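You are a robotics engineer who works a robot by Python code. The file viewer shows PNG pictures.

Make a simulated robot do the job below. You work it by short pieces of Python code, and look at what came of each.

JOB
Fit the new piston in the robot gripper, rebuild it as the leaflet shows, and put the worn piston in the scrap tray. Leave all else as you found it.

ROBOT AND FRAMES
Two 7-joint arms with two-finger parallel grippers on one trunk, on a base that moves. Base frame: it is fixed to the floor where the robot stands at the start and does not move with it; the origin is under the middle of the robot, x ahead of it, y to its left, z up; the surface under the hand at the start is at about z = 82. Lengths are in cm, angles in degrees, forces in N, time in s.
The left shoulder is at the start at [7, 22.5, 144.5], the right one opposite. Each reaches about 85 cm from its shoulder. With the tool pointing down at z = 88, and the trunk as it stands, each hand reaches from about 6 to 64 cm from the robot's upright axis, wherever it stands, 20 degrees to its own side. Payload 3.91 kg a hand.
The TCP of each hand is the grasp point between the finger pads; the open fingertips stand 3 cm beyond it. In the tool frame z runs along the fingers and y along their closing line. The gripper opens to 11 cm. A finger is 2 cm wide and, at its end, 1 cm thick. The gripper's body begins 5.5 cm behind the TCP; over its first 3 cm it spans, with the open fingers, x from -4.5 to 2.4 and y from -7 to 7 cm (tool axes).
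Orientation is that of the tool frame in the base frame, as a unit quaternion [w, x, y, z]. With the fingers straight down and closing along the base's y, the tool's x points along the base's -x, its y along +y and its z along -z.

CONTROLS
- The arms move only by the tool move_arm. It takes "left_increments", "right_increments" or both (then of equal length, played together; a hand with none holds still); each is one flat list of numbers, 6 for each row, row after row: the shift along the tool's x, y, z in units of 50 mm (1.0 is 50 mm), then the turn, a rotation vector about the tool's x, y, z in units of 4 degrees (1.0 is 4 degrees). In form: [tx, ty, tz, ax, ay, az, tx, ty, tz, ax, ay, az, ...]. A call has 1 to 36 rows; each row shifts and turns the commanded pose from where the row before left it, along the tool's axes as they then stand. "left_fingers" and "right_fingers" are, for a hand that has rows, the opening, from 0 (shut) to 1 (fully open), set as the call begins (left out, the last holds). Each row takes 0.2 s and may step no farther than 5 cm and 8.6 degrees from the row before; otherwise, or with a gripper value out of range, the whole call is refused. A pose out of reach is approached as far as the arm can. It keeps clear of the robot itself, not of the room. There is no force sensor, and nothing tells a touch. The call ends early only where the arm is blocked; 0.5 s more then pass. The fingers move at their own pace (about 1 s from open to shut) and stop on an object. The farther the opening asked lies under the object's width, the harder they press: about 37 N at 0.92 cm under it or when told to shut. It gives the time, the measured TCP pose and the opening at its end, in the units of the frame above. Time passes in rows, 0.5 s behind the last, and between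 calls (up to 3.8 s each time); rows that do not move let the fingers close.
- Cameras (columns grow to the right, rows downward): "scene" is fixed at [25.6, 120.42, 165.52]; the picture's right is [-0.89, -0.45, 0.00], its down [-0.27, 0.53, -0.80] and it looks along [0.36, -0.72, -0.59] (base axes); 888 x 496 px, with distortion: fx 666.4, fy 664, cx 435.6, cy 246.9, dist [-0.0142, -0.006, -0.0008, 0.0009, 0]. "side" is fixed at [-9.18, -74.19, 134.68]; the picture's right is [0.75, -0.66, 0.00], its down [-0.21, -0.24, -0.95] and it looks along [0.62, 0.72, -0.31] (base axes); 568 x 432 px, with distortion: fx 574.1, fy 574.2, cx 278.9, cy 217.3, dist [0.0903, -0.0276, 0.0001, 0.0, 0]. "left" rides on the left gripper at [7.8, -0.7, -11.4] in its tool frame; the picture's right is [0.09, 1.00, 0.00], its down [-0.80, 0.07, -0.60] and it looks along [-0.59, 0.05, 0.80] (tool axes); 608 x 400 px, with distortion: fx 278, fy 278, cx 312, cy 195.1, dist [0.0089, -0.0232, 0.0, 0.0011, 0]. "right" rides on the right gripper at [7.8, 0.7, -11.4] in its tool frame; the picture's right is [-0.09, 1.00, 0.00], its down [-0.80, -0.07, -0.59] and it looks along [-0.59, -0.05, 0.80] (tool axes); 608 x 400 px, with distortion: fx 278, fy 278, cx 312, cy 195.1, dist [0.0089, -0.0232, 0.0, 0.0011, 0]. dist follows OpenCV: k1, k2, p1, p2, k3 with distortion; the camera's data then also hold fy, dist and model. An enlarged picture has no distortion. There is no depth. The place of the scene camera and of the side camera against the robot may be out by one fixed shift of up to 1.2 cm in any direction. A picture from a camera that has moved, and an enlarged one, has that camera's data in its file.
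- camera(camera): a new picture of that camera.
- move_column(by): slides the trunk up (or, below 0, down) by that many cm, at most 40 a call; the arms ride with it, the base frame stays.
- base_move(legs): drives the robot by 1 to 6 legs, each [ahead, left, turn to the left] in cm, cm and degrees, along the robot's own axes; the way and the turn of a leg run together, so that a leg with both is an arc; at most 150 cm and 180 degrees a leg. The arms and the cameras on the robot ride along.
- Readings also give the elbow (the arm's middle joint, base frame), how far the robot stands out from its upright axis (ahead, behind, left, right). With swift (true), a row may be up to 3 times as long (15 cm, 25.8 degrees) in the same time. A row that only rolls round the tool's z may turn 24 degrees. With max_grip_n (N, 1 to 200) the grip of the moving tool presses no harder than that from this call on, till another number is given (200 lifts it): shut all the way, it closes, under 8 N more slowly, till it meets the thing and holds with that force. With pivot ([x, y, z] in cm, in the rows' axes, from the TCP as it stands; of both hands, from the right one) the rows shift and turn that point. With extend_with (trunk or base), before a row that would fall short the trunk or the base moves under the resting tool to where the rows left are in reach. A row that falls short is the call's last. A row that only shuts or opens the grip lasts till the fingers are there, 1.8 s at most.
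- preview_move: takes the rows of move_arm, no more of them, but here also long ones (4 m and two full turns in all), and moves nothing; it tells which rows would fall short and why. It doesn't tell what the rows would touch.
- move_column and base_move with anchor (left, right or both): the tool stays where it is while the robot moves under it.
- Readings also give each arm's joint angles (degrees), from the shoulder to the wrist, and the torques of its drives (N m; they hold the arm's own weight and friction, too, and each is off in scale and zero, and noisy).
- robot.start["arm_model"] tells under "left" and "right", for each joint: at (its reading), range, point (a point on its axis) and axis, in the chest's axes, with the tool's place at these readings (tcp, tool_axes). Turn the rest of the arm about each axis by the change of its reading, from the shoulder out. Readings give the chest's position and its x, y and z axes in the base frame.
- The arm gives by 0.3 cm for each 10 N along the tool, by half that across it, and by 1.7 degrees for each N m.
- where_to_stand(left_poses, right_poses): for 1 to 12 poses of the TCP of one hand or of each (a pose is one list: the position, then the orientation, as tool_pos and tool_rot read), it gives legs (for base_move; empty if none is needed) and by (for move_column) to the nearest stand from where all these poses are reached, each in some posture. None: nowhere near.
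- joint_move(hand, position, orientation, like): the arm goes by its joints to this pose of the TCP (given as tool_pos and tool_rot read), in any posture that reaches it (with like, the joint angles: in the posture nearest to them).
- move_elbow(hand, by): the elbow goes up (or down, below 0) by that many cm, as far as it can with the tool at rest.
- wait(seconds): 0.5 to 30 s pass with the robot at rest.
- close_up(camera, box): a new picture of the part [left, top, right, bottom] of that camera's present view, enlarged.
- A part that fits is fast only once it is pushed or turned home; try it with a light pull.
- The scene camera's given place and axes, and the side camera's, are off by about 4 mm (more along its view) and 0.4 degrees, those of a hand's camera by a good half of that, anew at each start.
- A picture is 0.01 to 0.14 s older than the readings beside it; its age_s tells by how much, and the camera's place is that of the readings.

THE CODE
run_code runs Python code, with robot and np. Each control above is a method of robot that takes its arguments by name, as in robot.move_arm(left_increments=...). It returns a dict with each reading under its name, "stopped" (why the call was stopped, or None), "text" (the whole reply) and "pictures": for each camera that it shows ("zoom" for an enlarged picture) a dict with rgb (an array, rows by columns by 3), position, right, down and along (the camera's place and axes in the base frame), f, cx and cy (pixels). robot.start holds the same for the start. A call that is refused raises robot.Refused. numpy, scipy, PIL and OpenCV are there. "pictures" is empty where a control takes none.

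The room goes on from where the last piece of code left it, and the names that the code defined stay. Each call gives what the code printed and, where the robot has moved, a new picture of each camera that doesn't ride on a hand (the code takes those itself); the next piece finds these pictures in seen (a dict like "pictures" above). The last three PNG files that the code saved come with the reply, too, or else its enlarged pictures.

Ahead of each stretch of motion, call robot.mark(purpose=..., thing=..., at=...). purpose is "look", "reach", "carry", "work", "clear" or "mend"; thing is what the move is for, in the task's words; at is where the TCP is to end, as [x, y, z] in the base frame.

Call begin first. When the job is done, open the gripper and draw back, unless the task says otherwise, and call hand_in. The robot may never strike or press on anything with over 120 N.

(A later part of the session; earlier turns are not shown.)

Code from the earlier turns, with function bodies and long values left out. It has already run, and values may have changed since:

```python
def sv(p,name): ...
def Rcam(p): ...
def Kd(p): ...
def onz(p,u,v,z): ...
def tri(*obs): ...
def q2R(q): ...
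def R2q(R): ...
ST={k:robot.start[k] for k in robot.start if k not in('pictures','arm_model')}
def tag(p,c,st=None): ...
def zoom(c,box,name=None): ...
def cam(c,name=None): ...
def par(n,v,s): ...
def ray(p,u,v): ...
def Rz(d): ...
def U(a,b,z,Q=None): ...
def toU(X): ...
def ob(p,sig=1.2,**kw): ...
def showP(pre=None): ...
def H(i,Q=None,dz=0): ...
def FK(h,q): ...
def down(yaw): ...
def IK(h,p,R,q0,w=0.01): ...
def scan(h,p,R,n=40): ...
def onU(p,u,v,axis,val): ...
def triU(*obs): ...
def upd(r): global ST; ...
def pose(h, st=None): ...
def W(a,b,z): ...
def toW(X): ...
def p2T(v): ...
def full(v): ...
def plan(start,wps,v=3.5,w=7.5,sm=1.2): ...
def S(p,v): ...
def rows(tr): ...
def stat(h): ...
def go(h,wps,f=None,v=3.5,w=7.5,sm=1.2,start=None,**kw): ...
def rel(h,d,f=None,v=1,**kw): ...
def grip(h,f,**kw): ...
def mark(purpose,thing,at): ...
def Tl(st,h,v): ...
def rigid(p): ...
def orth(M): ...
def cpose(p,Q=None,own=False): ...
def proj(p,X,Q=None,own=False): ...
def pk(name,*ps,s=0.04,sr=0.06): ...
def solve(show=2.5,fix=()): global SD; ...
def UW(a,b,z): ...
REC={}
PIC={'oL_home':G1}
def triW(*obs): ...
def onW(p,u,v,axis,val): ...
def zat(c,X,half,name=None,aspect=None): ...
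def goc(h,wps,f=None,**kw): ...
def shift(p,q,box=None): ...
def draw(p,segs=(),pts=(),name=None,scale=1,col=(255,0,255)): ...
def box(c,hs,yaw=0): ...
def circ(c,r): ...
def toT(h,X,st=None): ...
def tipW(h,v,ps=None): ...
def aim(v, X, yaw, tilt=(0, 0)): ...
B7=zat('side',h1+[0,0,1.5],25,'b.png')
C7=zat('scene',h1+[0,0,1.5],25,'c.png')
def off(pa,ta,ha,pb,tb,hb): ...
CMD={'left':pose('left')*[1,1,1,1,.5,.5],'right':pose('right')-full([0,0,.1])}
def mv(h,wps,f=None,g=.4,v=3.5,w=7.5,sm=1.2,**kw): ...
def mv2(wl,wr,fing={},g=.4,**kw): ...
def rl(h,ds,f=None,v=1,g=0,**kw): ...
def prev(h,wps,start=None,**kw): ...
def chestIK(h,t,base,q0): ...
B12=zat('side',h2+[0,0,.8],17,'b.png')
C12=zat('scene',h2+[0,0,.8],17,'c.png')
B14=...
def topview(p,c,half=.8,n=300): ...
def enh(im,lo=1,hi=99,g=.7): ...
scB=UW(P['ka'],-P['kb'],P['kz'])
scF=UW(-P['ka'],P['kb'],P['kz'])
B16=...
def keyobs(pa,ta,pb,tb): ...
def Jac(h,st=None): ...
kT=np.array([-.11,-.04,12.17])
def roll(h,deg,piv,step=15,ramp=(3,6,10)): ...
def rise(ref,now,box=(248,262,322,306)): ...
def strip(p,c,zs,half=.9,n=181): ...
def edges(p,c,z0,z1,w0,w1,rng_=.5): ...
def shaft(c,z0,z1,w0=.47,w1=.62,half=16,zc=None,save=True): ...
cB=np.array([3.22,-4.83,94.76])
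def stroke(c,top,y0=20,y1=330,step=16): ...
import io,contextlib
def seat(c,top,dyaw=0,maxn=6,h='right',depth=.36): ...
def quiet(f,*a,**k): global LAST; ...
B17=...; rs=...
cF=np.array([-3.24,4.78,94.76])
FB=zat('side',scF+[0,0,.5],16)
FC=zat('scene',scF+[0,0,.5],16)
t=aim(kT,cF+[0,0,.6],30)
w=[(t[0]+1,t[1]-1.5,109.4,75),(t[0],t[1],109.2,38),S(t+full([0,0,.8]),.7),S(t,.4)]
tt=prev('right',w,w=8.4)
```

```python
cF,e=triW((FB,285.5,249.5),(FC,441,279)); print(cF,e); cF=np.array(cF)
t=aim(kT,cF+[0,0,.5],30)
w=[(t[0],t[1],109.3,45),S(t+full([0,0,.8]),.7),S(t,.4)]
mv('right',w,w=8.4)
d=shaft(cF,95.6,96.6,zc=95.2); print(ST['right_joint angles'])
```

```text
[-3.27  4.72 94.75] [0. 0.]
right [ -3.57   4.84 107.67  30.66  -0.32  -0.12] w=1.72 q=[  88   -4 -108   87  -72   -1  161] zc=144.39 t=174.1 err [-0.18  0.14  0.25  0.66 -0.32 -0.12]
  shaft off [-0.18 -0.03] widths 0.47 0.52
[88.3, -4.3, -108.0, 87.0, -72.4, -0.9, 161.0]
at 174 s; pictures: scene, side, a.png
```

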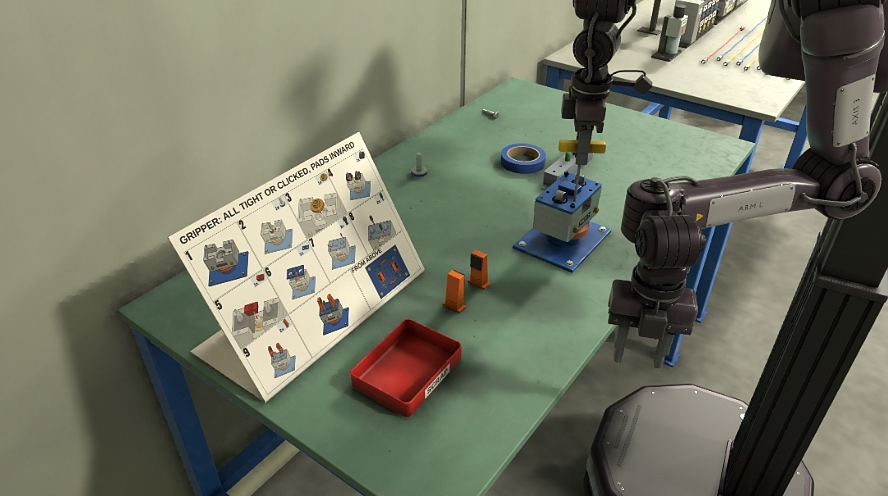

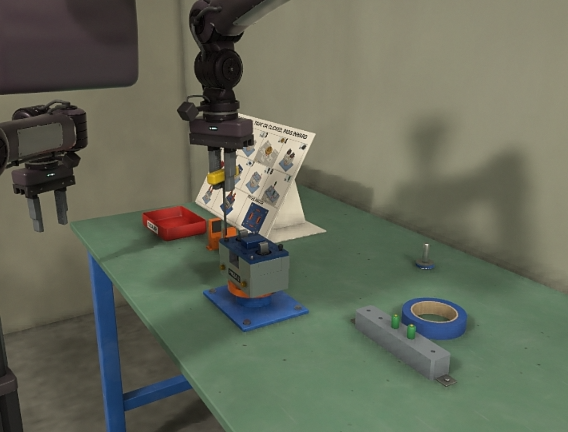

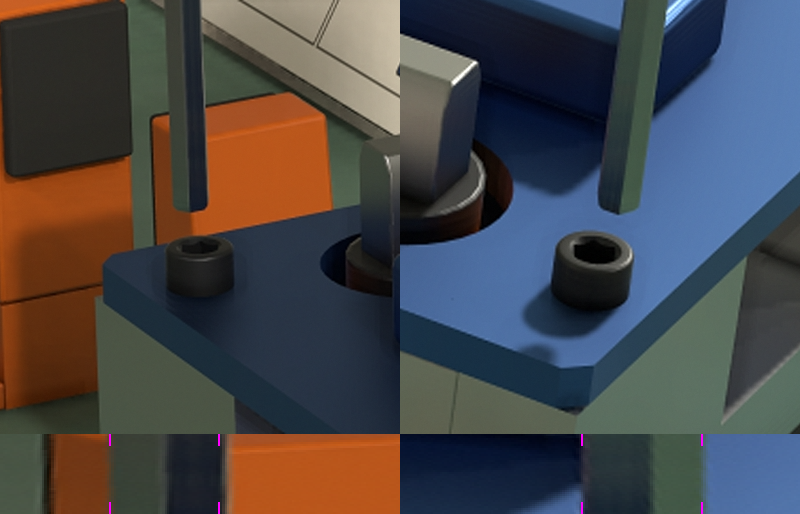

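```python
mark('work','put the key in the front screw and loosen it',aim(kT,cF,30))
ok=seat(cF,94.76); print(ok)
if ok:
    roll('right',300,kT,step=15,ramp=(2,3,5,8,12))
    B17=zat('side',scF+[0,0,.5],16,'b.png'); C17=zat('scene',scF+[0,0,.5],16,'c.png'); print('rise',rise(FB,B17,(250,262,322,292)))
```

```text
shaft off [-0.18 -0.03] widths 0.47 0.52
right [ -3.48   4.91 106.9   30.3   -0.28  -0.23] w=1.72 q=[  88   -4 -109   86  -72   -2  161] zc=144.39 t=175.4 err [-0.15  0.14  0.22  0.04 -0.15 -0.18]
  shaft off [-0.05  0.03] widths 0.48 0.52
  depth 0.03
right [ -3.44   4.86 106.62  30.19  -0.14  -0.29] w=1.72 q=[  87   -4 -109   86  -71   -2  161] zc=144.39 t=176.3 err [-0.11  0.09  0.21 -0.08 -0.01 -0.25]
  shaft off [-0.03  0.05] widths 0.47 0.53
  pressed depth 0.31
True
right [ -3.36   4.79 106.63 330.53   0.17   0.32] w=1.71 q=[ 100  -10 -123   89  -55   10 -131] zc=144.6 t=181.8 err [-0.07 -0.09  0.22  0.26  0.3   0.37] tau [9.23, 1.44, 3.2, -0.94, -0.36, -0.21, -0.21] tip [-3.35  4.74 94.46]
rise (np.float64(0.077), np.float64(-0.1), 0.96)
at 182 s; pictures: scene, side, a.png, b.png, c.png
```

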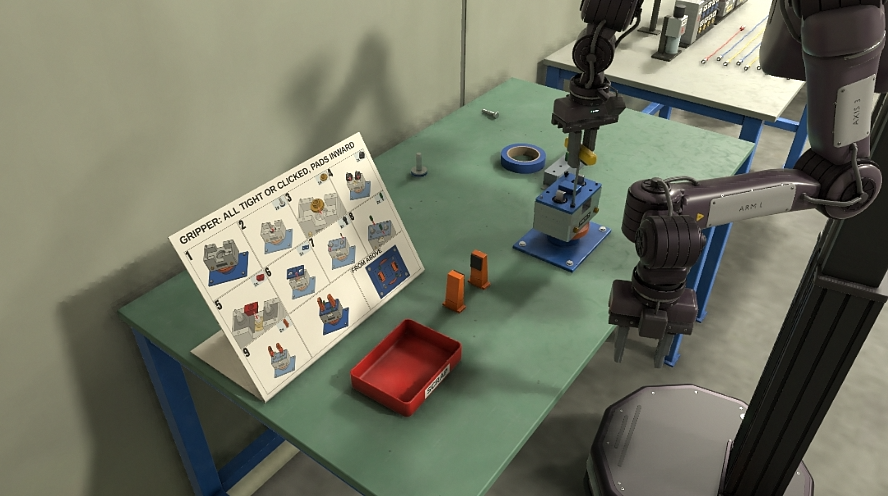

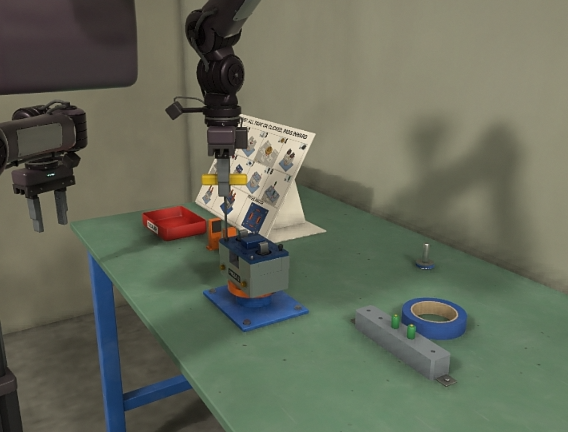

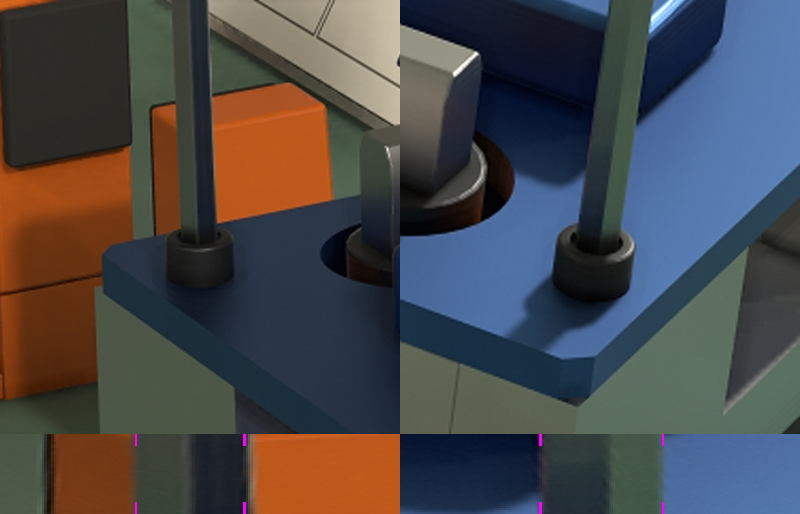

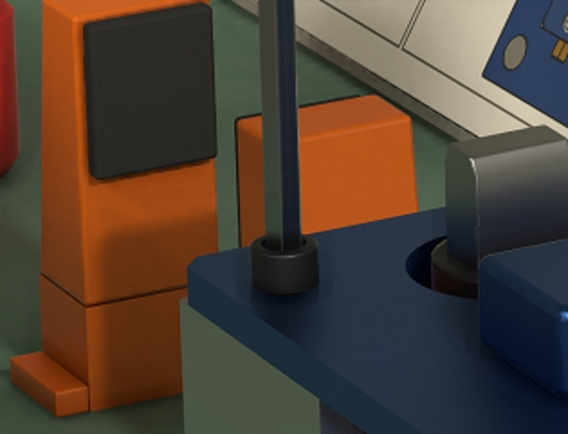

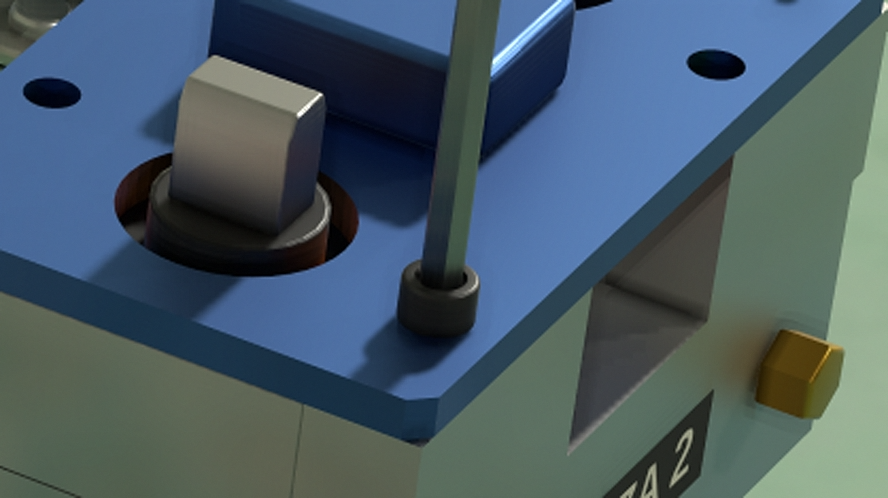

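```python
def rise2(ref,now,box,c):
    s,cc=shift(ref,now,box); up=proj(now,W(c[0],c[1],c[2]+1))-proj(now,W(*c)); n=np.array([-up[1],up[0]])/np.linalg.norm(up)
    return round(float(s@up/(up@up)),3),round(float(s@n),1),cc
bF=(392,292,484,338)
print(rise2(FC,C17,bF,cF))
cFm=cF+[-.02,.035,0]; rs=.08
for i in range(5):
    ok=quiet(stroke,cFm,94.76+rs,y0=27,y1=335 if i<4 else 366); print(ok,LAST.count('shaft off'),LAST.strip().split('\n')[-1])
    if not ok: print(LAST);break
    B17=zat('side',scF+[0,0,.5],16,'b.png'); C17=zat('scene',scF+[0,0,.5],16,'c.png'); r=rise2(FC,C17,bF,cF); print('rise',r,rise(FB,B17,(254,258,318,288)))
    inc=r[0]-rs; rs=r[0]
    if inc<.06 or inc>.13: break
```

```text
(0.075, -0.0, 0.94)
True 3 right [ -3.36   4.91 106.75 335.13  -0.23   0.03] w=1.71 q=[ 101  -11 -123   89  -55   11 -135] zc=144.56 t=193.5 err [ 0.02 -0.02  0.26  0.13 -0.1   0.08] tau [10.22, 1.4, 3.73, -0.93, 0.03, 0.02, -0.15] tip [-3.28  4.77 94.58]
rise (0.163, 0.2, 0.92) (np.float64(0.158), np.float64(-0.3), 0.95)
True 3 right [ -3.31   4.91 106.7  335.35   0.24   0.08] w=1.71 q=[ 101  -10 -124   90  -54   11 -135] zc=144.44 t=205.2 err [ 0.06 -0.03  0.13  0.35  0.37  0.13] tau [8.93, 2.37, 3.2, -0.28, -0.24, 0.14, -0.19] tip [-3.24  4.88 94.53]
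rise (0.25, 0.5, 0.9) (np.float64(0.236), np.float64(-0.7), 0.95)
True 3 right [ -3.4    4.94 106.86 335.24   0.     0.  ] w=1.71 q=[ 102  -11 -124   90  -53   12 -134] zc=144.5 t=217.2 err [-0.01  0.    0.2   0.24  0.13  0.05] tau [10.23, 0.92, 3.91, -0.79, -0.45, 0.31, -0.15] tip [-3.32  4.86 94.69]
rise (0.342, 0.8, 0.85) (np.float64(0.317), np.float64(-0.5), 0.92)
True 6 right [ -3.43   4.77 106.92 335.24  -0.01  -0.11] w=1.71 q=[ 101  -10 -122   90  -55   11 -135] zc=144.27 t=232.3 err [-0.08 -0.14  0.17  0.24  0.11 -0.07] tau [10.53, 1.76, 5.5, -0.28, 0.1, -0.05, -0.13] tip [-3.33  4.68 94.75]
rise (0.428, 0.8, 0.84) (np.float64(0.397), np.float64(-1.3), 0.95)
True 3 right [ -3.28   4.91 107.1  366.02  -0.39   0.29] w=1.71 q=[ 107  -14 -129   91  -47   16 -161] zc=144.45 t=244.5 err [ 0.08  0.02  0.26  0.02 -0.26  0.34] tau [10.32, 2.25, 3.59, -2.14, -0.23, -0.16, -0.1] tip [-3.22  4.8  94.93]
rise (0.507, -2.8, 0.84) (np.float64(0.495), np.float64(0.6), 0.9)
at 244 s; pictures: scene, side, a.png, b.png, c.png
```

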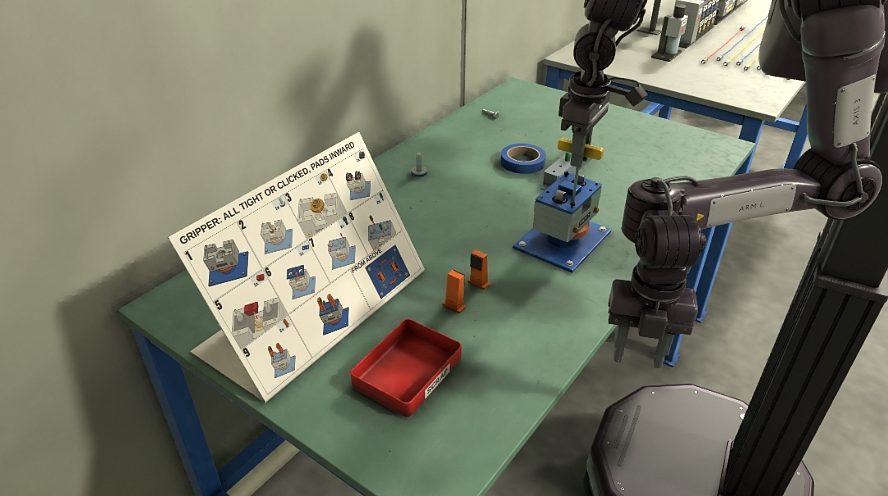

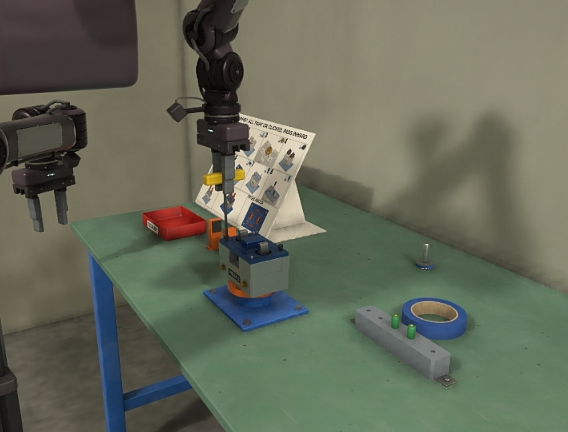

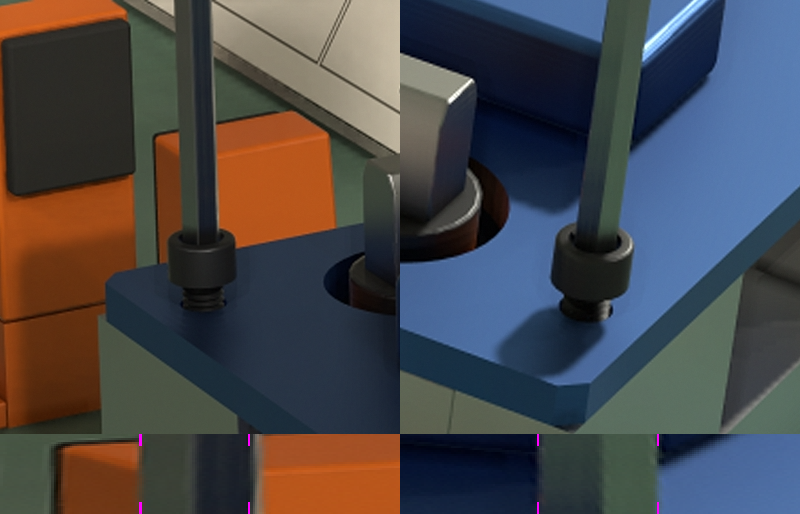

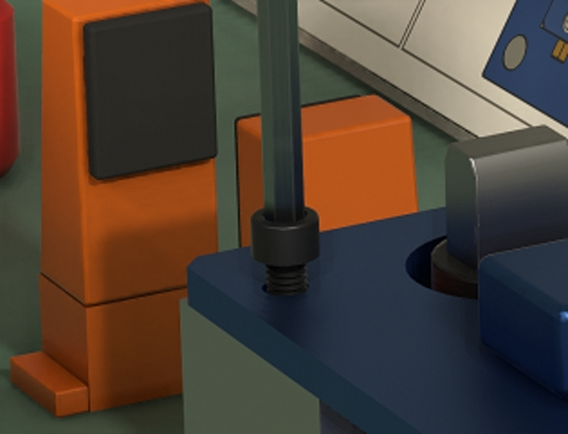

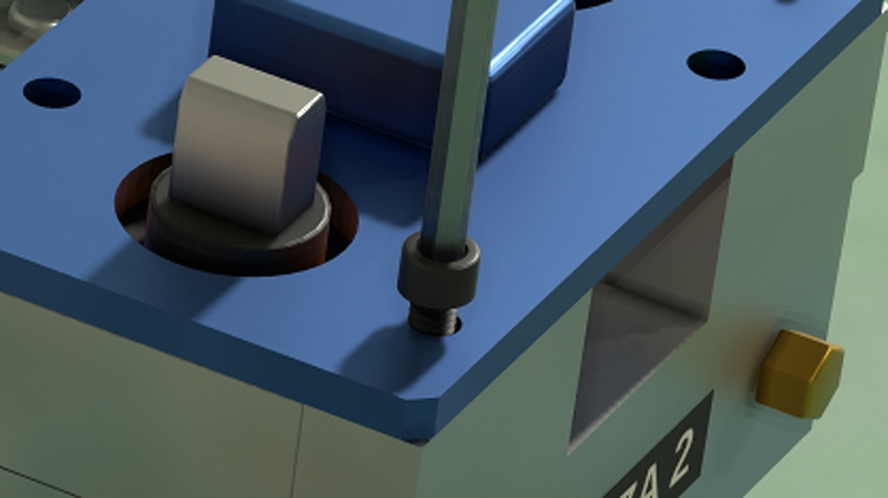

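```python
roll('right',8,kT,step=8,ramp=())
c0=np.array([12.94,-34.58,85.46]); c0[:2]=triW((B7,469,408),(C7,526,229))[0][:2]; print(c0)
t=aim(kT,c0+[0,0,.8],180)
mark('carry','hex key back to the holder',t-full([0,0,4]))
rl('right',[S((0,0,1.0),.4),S((0,0,2.6),.8)],g=.3)
w=[(5,-11,109.5,285),(t[0],t[1]+1,104,190),S(t+full([0,0,2.5]),1.5),S(t,.8)]
tt=prev('right',w,w=8.2);print(tt)
if tt.startswith('every'):
    mv('right',w,w=8.2); d=shaft(c0,86.6,87.6,zc=86.2,half=18)
    zat('scene',scF+[3,-5,.5],30,'b.png')
```

```text
right [ -3.32   4.87 107.1  374.39  -0.05   0.22] w=1.71 q=[ 108  -15 -130   92  -45   16 -168] zc=144.45 t=245.1 err [ 0.04 -0.    0.26  0.39  0.08  0.27] tau [10.56, 3.08, 3.96, -1.98, -0.08, -0.12, -0.16] tip [-3.25  4.85 94.93]
[ 12.94 -34.55  85.46]
right [ -3.42   4.88 109.64 374.28  -0.14   0.09] w=1.71 q=[ 112  -13 -128   94  -46   18 -167] zc=144.45 t=246.8 err [-0.07  0.01  0.2   0.28 -0.01  0.14]
every row is in reach
right [ 13.18 -34.58  98.67 179.82   0.     0.  ] w=1.71 q=[  86   50 -123   85  -54    0  -44] zc=144.51 t=253.5 err [ 0.13  0.01  0.24 -0.18  0.    0.  ]
  shaft off [ 0.18 -0.11] widths 0.55 0.55
at 254 s; pictures: scene, side, a.png, b.png
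```

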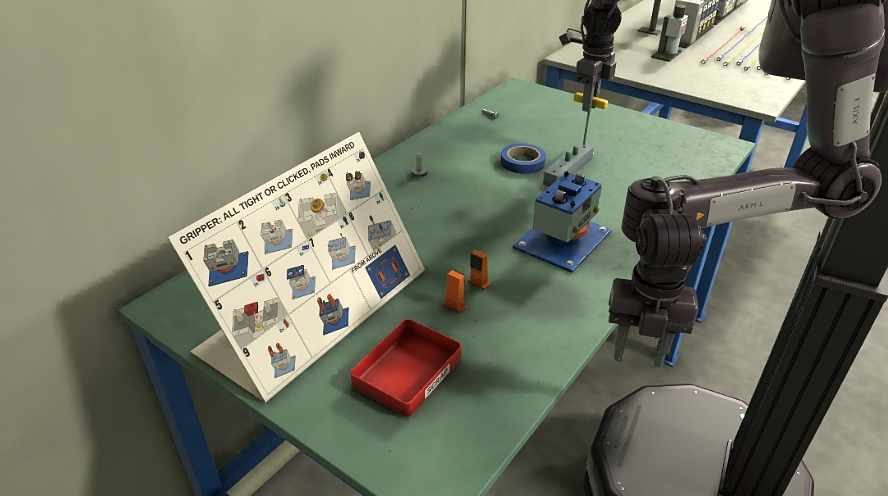

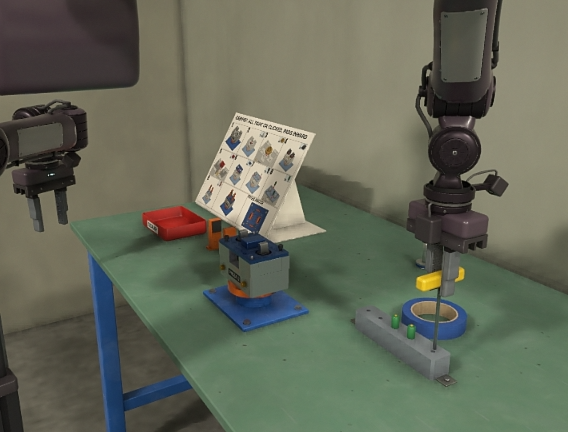

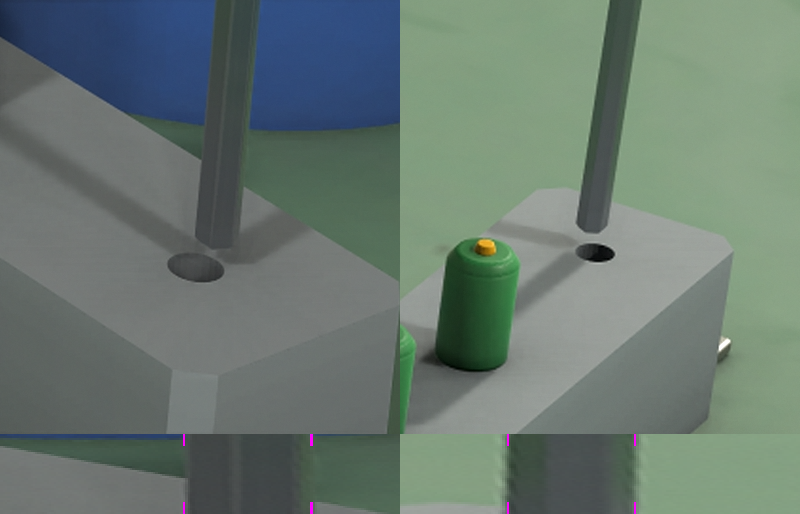

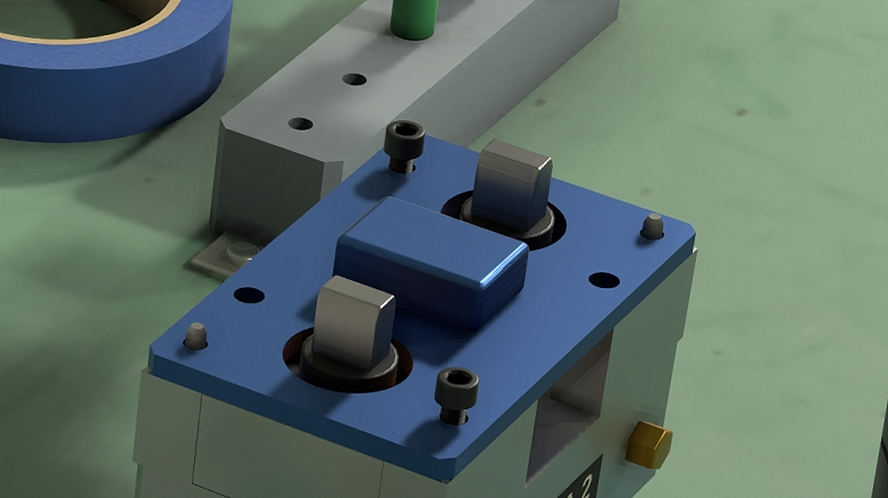

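```python
Bk=zat('side',c0+[0,0,.74],18,'a.png'); Ck=zat('scene',c0+[0,0,.74],18,'b.png')
d=off(Bk,(217+84,244),(196+84,267),Ck,(593-400+244,228+32),(595-400+244,253+32)); keyobs(Bk,(301,244),Ck,(437,260))
K2=zoom('right',[220,60,400,260],'c.png')
```

```text
tip [ 13.11 -34.72  85.85] [0.01 0.01] hole [ 12.94 -34.56  85.47] [0. 0.] d [-0.17  0.16 -0.38]
kT [-0.07  0.14 12.82]
at 254 s; pictures: a.png, b.png, c.png
```

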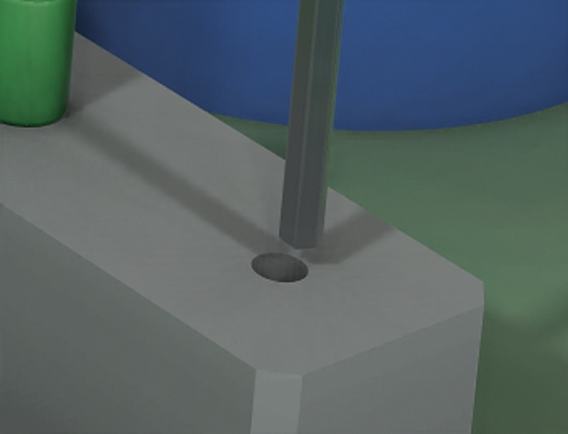

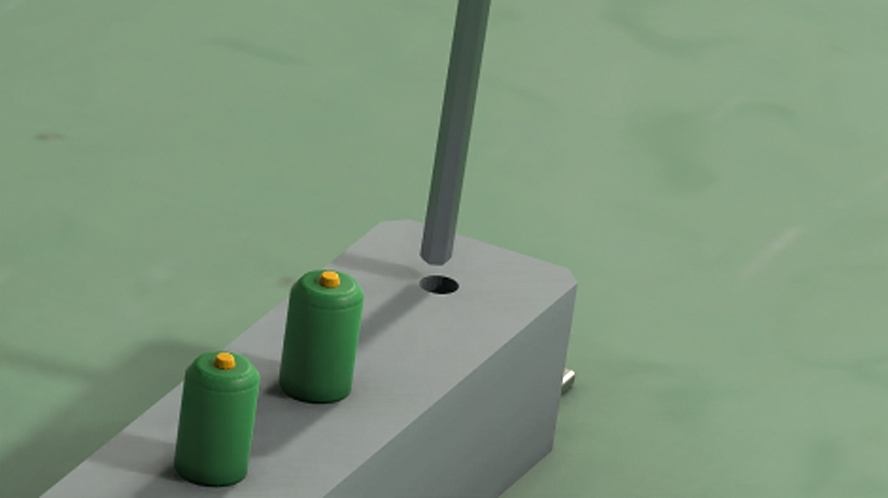

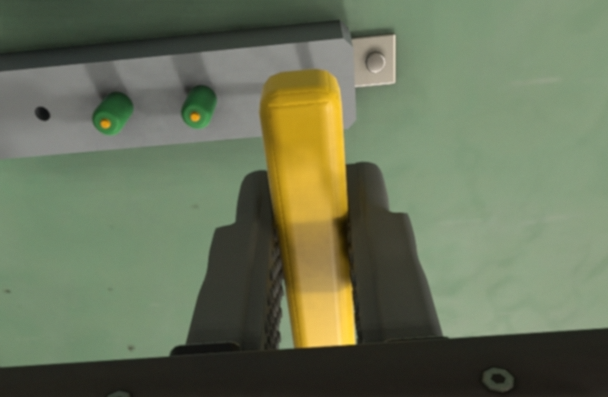

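```python
kT=np.array([-.09,.05,12.8])
def enter(h,c,tipv,z0,z1,w0,w1,tol=.07,press=.25,maxn=6,half=16):
    # centre a vertical pin on the hole c (a,b,top) and start it in
    d=shaft(c,z0,z1,w0,w1,save=False,half=half)
    if np.linalg.norm(d)>.1: rl(h,[S((-d[0]*.85,-d[1]*.85,0),.12)]); d=shaft(c,z0,z1,w0,w1,save=False,half=half)
    dz=c[2]-press-(tipW(h,tipv,CMD[h])[2]+tipW(h,tipv)[2])/2
    rl(h,[S((-d[0]*.6,-d[1]*.6,dz*.3),.2),S((-d[0]*.6,-d[1]*.6,dz),.25)])
    for i in range(maxn):
        d=shaft(c,z0,z1,w0,w1,zc=c[2]+.4,half=half); print('  depth',round(c[2]-tipW(h,tipv)[2],2))
        if np.linalg.norm(d)<tol: return True
        rl(h,[S((-d[0]*.8,-d[1]*.8,0),.06)])
    return False
ok=enter('right',c0,kT,86.2,87.2,.47,.62,tol=.11); print(ok)
if ok:
    rl('right',[S((0,0,-.6),.3)]); d=shaft(c0,86.2,87.2,zc=86.2); print(c0[2]-tipW('right',kT)[2])
```

```text
shaft off [ 0.18 -0.11] widths 0.55 0.54
right [ 12.96 -34.41  98.61 179.82   0.     0.  ] w=1.71 q=[  86   50 -123   86  -54    0  -44] zc=144.51 t=254.6 err [ 0.01  0.08  0.08 -0.11  0.    0.  ]
  shaft off [-0.   -0.02] widths 0.56 0.54
right [ 12.91 -34.48  98.09 179.82   0.     0.  ] w=1.71 q=[  86   50 -123   85  -53    0  -44] zc=144.51 t=255.6 err [-0.04 -0.01  0.12 -0.11  0.    0.  ]
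  shaft off [0.01 0.04] widths 0.55 0.54
  depth 0.17
True
right [ 12.96 -34.56  97.42 179.82   0.11   0.01] w=1.71 q=[  85   50 -123   84  -52    0  -44] zc=144.51 t=256.7 err [ 0.01 -0.08  0.05 -0.11  0.11  0.01]
  shaft off [ 0.02 -0.08] widths 0.56 0.54
0.8400577932381879
at 257 s; pictures: scene, side, a.png
```

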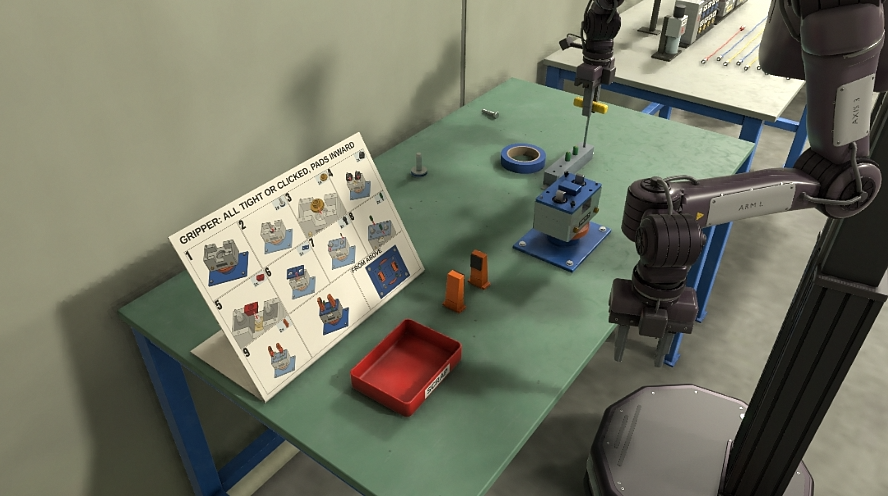

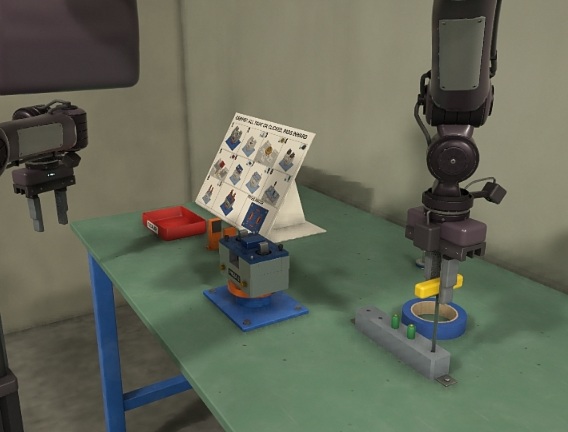

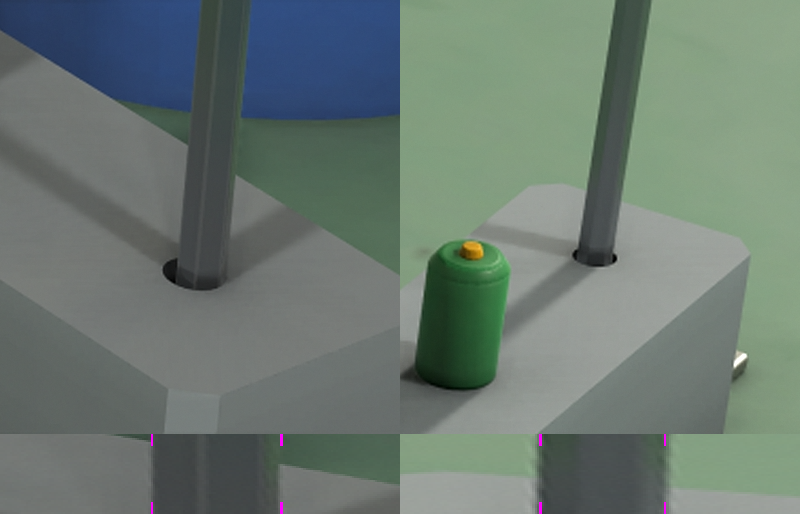

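```python
rl('right',[S((0,.05,-2.45),.8)]); REC['key_park']=pose('right')
p=CMD['right'].copy()
mark('clear','hex key',p+full([0,0,5])); grip('right',3.2)
sB_=np.array([3.22,-4.83,97.45])
mv('right',[S(p+full([0,0,4.6]),2),(p[0]-1,p[1]+4,101,172)],g=.3)
mark('reach','back screw',sB_)
mv('right',[(sB_[0]+.3,sB_[1]-1.5,101.3,137),S((sB_[0],sB_[1],100.8,135),1.5),S((sB_[0],sB_[1],99.2,135),.9)],f=2.0)
E12=zoom('right',[250,70,370,190],'a.png'); B18=zat('side',scB+[0,0,1],22,'b.png'); C18=zat('scene',scB+[0,0,1],22,'c.png')
```

```text
right [ 12.77 -34.46  94.95 179.82   0.     0.  ] w=1.71 q=[  81   47 -124   80  -49    0  -45] zc=144.51 t=257.9 err [-0.18 -0.03  0.03 -0.11  0.    0.  ]
right [ 12.73 -34.46  94.96 179.82   0.11   0.01] w=3.19 q=[  81   47 -124   80  -49    0  -45] zc=144.51 t=258.7
right [ 11.91 -30.33 101.07 172.09   0.35  -0.11] w=3.19 q=[  88   49 -120   91  -58   -2  -30] zc=144.31 t=260.3 err [-0.04  0.1   0.07  0.09  0.35 -0.11]
right [  3.42  -4.73  99.2  135.12  -0.25  -0.04] w=2.0 q=[  76   13 -107   83  -68  -12   35] zc=144.48 t=263.6 err [ 0.2   0.1   0.    0.12 -0.25 -0.04]
at 264 s; pictures: scene, side, a.png, b.png, c.png
```

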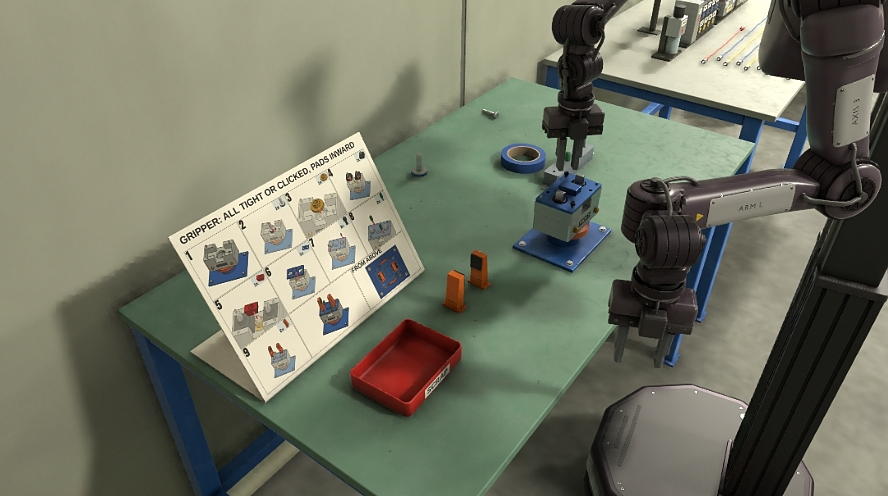

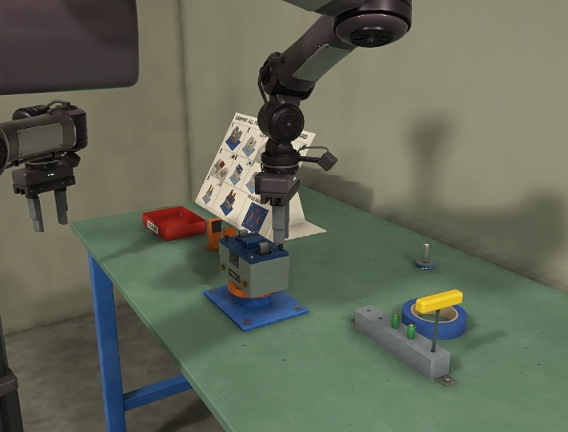

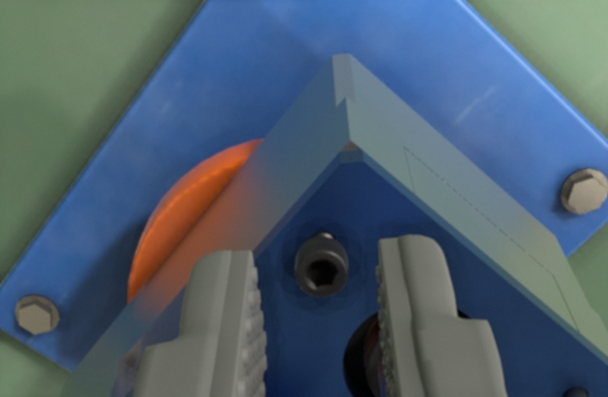

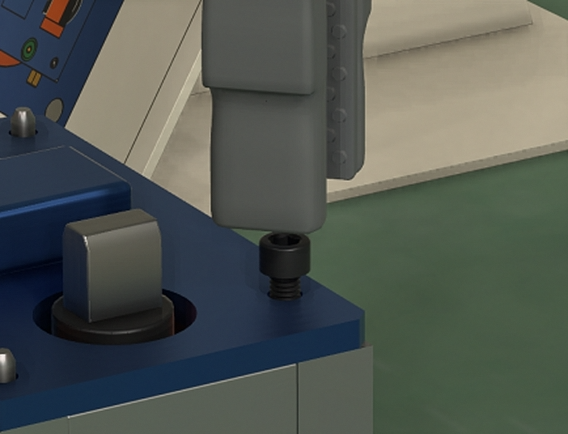

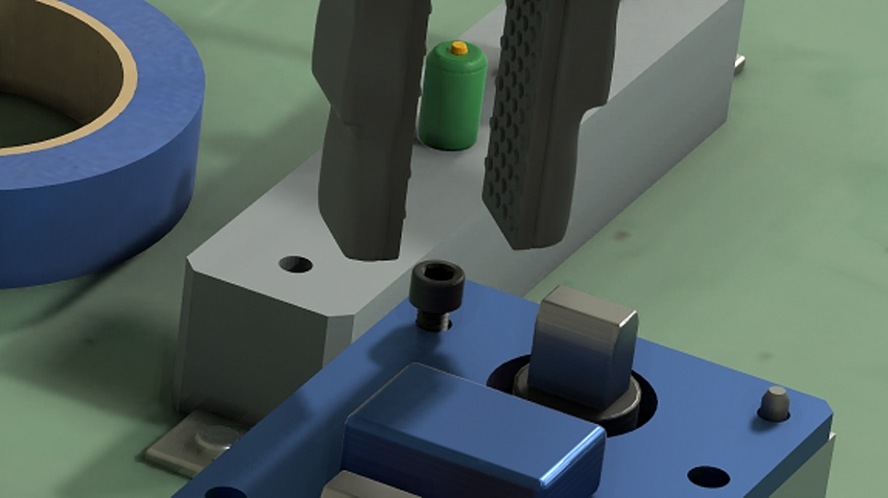

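```python
X=onW(E12,321,273,2,95.26); p=pose('right'); print(X); d=X-p[:3]; d[2]=97.4-p[2]; print(d)
rl('right',[S((d[0],d[1],-.7),.6),S(d,.6)],g=.3)
E13=zoom('right',[250,70,370,190],'a.png')
grip('right',0); REC['scB_home']=pose('right'); PIC['scB_home']=zoom('right',[250,70,370,190],'b.png')
mark('work','lift the back screw out',pose('right')+full([0,0,3]))
rl('right',[S((0,0,.5),.25)])
E14=zoom('right',[250,70,370,190],'c.png')
```

```text
[ 3.33 -4.68 95.26]
[-0.09  0.05 -1.8 ]
right [  2.92  -4.68  97.32 135.12  -0.25  -0.04] w=2.0 q=[  74   12 -108   81  -66  -13   34] zc=144.48 t=265.1 err [-0.29  0.06 -0.08  0.07 -0.15 -0.02]
right [  3.12  -4.72  97.4  135.12  -0.14  -0.08] w=0.87 q=[  74   12 -108   81  -66  -13   34] zc=144.53 t=265.8
right [  3.1   -4.7   97.74 135.12  -0.25  -0.04] w=0.87 q=[  74   12 -108   82  -67  -12   34] zc=144.54 t=266.9 err [-0.03  0.02 -0.14  0.05 -0.11 -0.02]
at 267 s; pictures: scene, side, a.png, b.png, c.png
```

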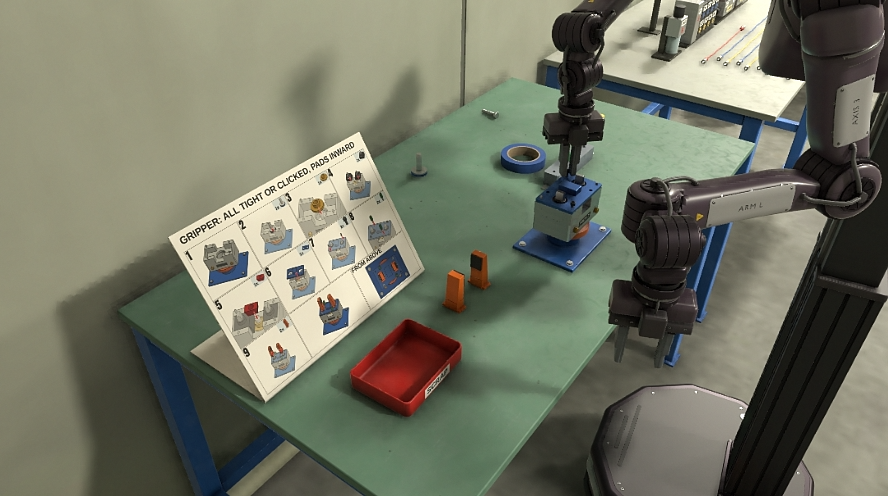

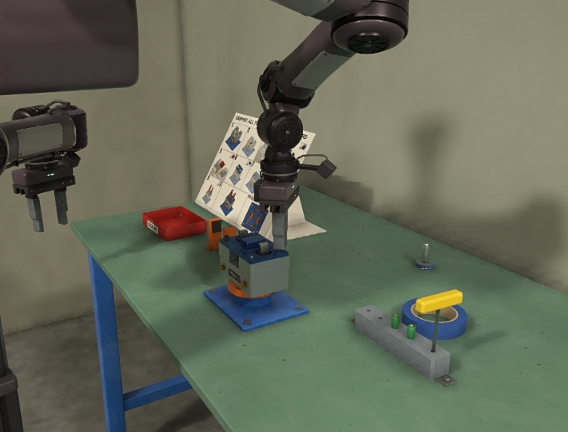

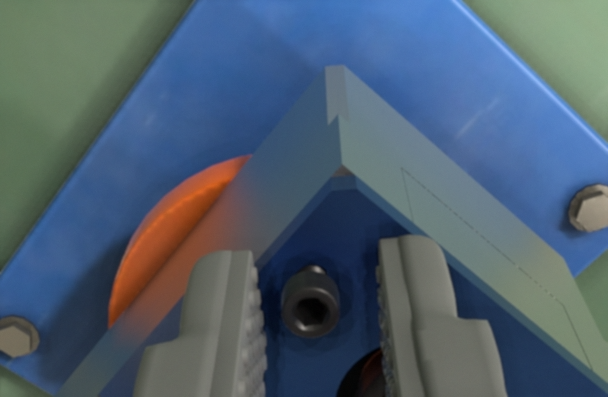

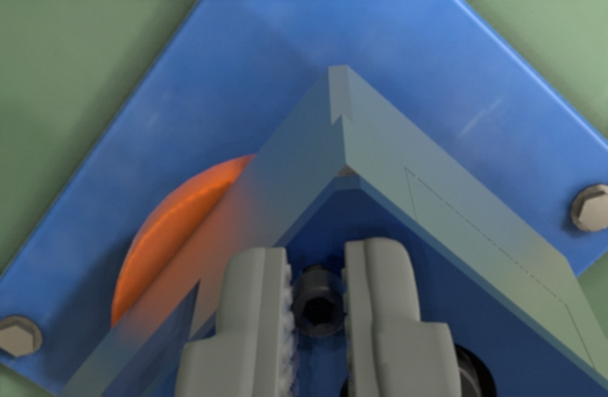

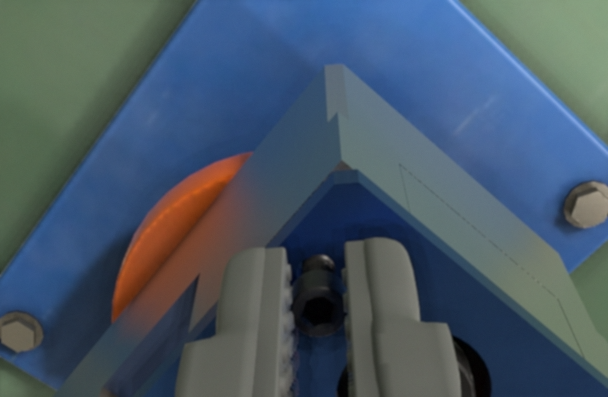

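```python
rl('right',[S((0,0,1.2),.5),S((0,0,3.2),1)],g=.3)
E15=zoom('right',[250,70,370,190],'a.png'); B19=zat('side',scB+[0,0,1.5],22,'b.png'); C19=zat('scene',scB+[0,0,1.5],22,'c.png')
```

```text
right [  2.96  -4.73 101.18 135.12  -0.25  -0.04] w=0.87 q=[  77   14 -106   86  -71  -12   37] zc=144.54 t=268.5 err [-0.16 -0.01  0.1   0.05 -0.11 -0.02]
at 268 s; pictures: scene, side, a.png, b.png, c.png
```

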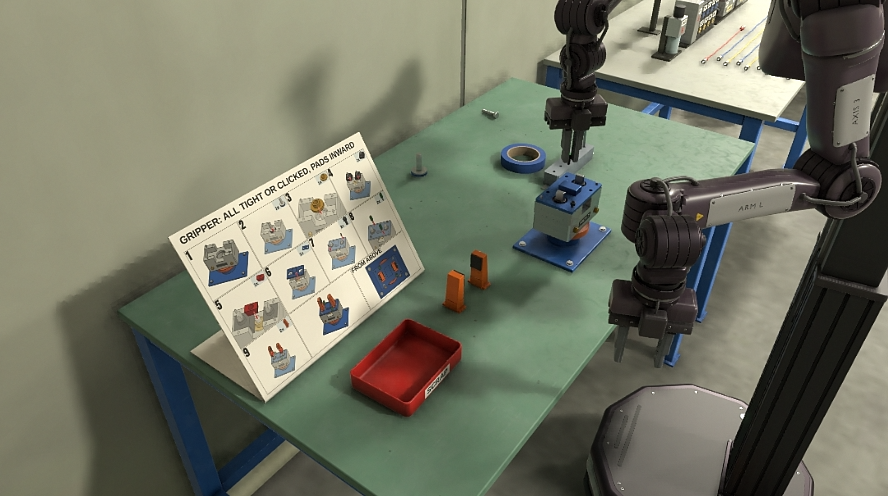

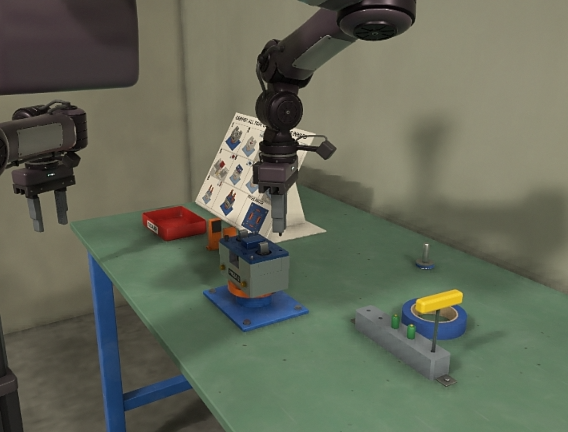

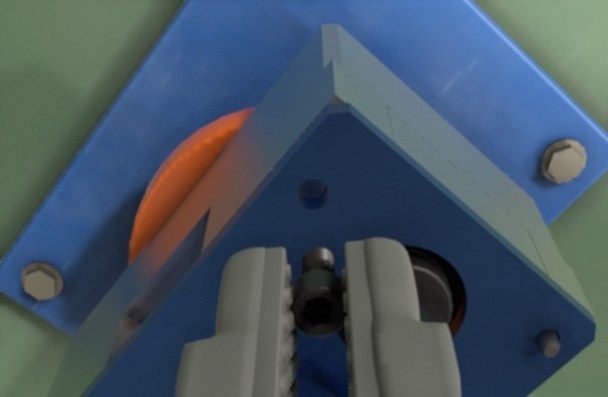

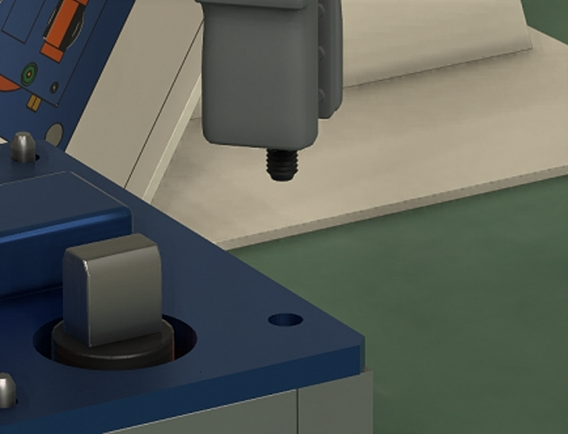

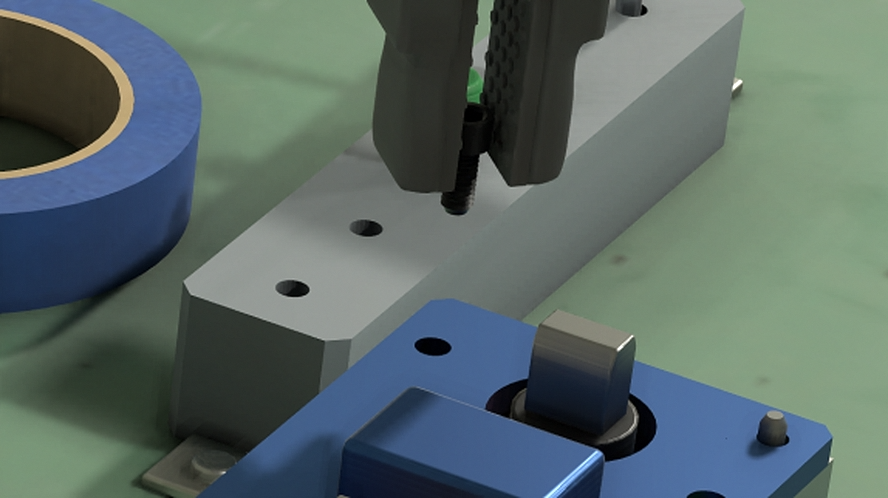

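```python
tp,e=triW((B19,282.5,177),(C19,456,209)); sT=toT('right',tp); print(tp,e,sT)
hB=np.array(triW((B19,285.5,319.5),(C19,433,346.5))[0]); print('cover hole B',hB)
c3=np.array(triW((B12,101,154.5),(C12,333.5,376))[0]); c4=np.array(triW((B14,24,221),(C12,238.5,454.5))[0]); print(c3,c4,toW(H(4)))
t=aim(sT,c3+[0,0,.7],135)
mark('carry','back screw to the holder',t-full([0,0,1.6]))
mv('right',[(7,-12,101,135),(t[0],t[1]+.3,95,135),S(t+full([0,0,2]),1.8),S(t,.9)])
B20=zat('side',c3+[0,0,.8],17,'b.png'); C20=zat('scene',c3+[0,0,.8],17,'c.png')
d=shaft(c3,c3[2]+.95,c3[2]+1.3,.45,.65,zc=c3[2]+.5)
```

```text
[ 3.11 -4.93 97.08] [0.01 0.01] [0.23 0.02 4.1 ]
cover hole B [ 3.19 -4.89 94.16]
[ 12.95 -22.26  85.45] [ 12.94 -19.05  85.44] [ 12.96 -19.06  85.45]
right [ 12.65 -22.25  90.23 134.87   0.22  -0.07] w=0.87 q=[  70   29 -114   68  -52   -5    6] zc=144.56 t=271.0 err [-0.15 -0.17 -0.02 -0.13  0.22 -0.07]
  shaft off [ 0.2  -0.58] widths 0.62 0.46
at 271 s; pictures: scene, side, b.png, c.png, a.png
```

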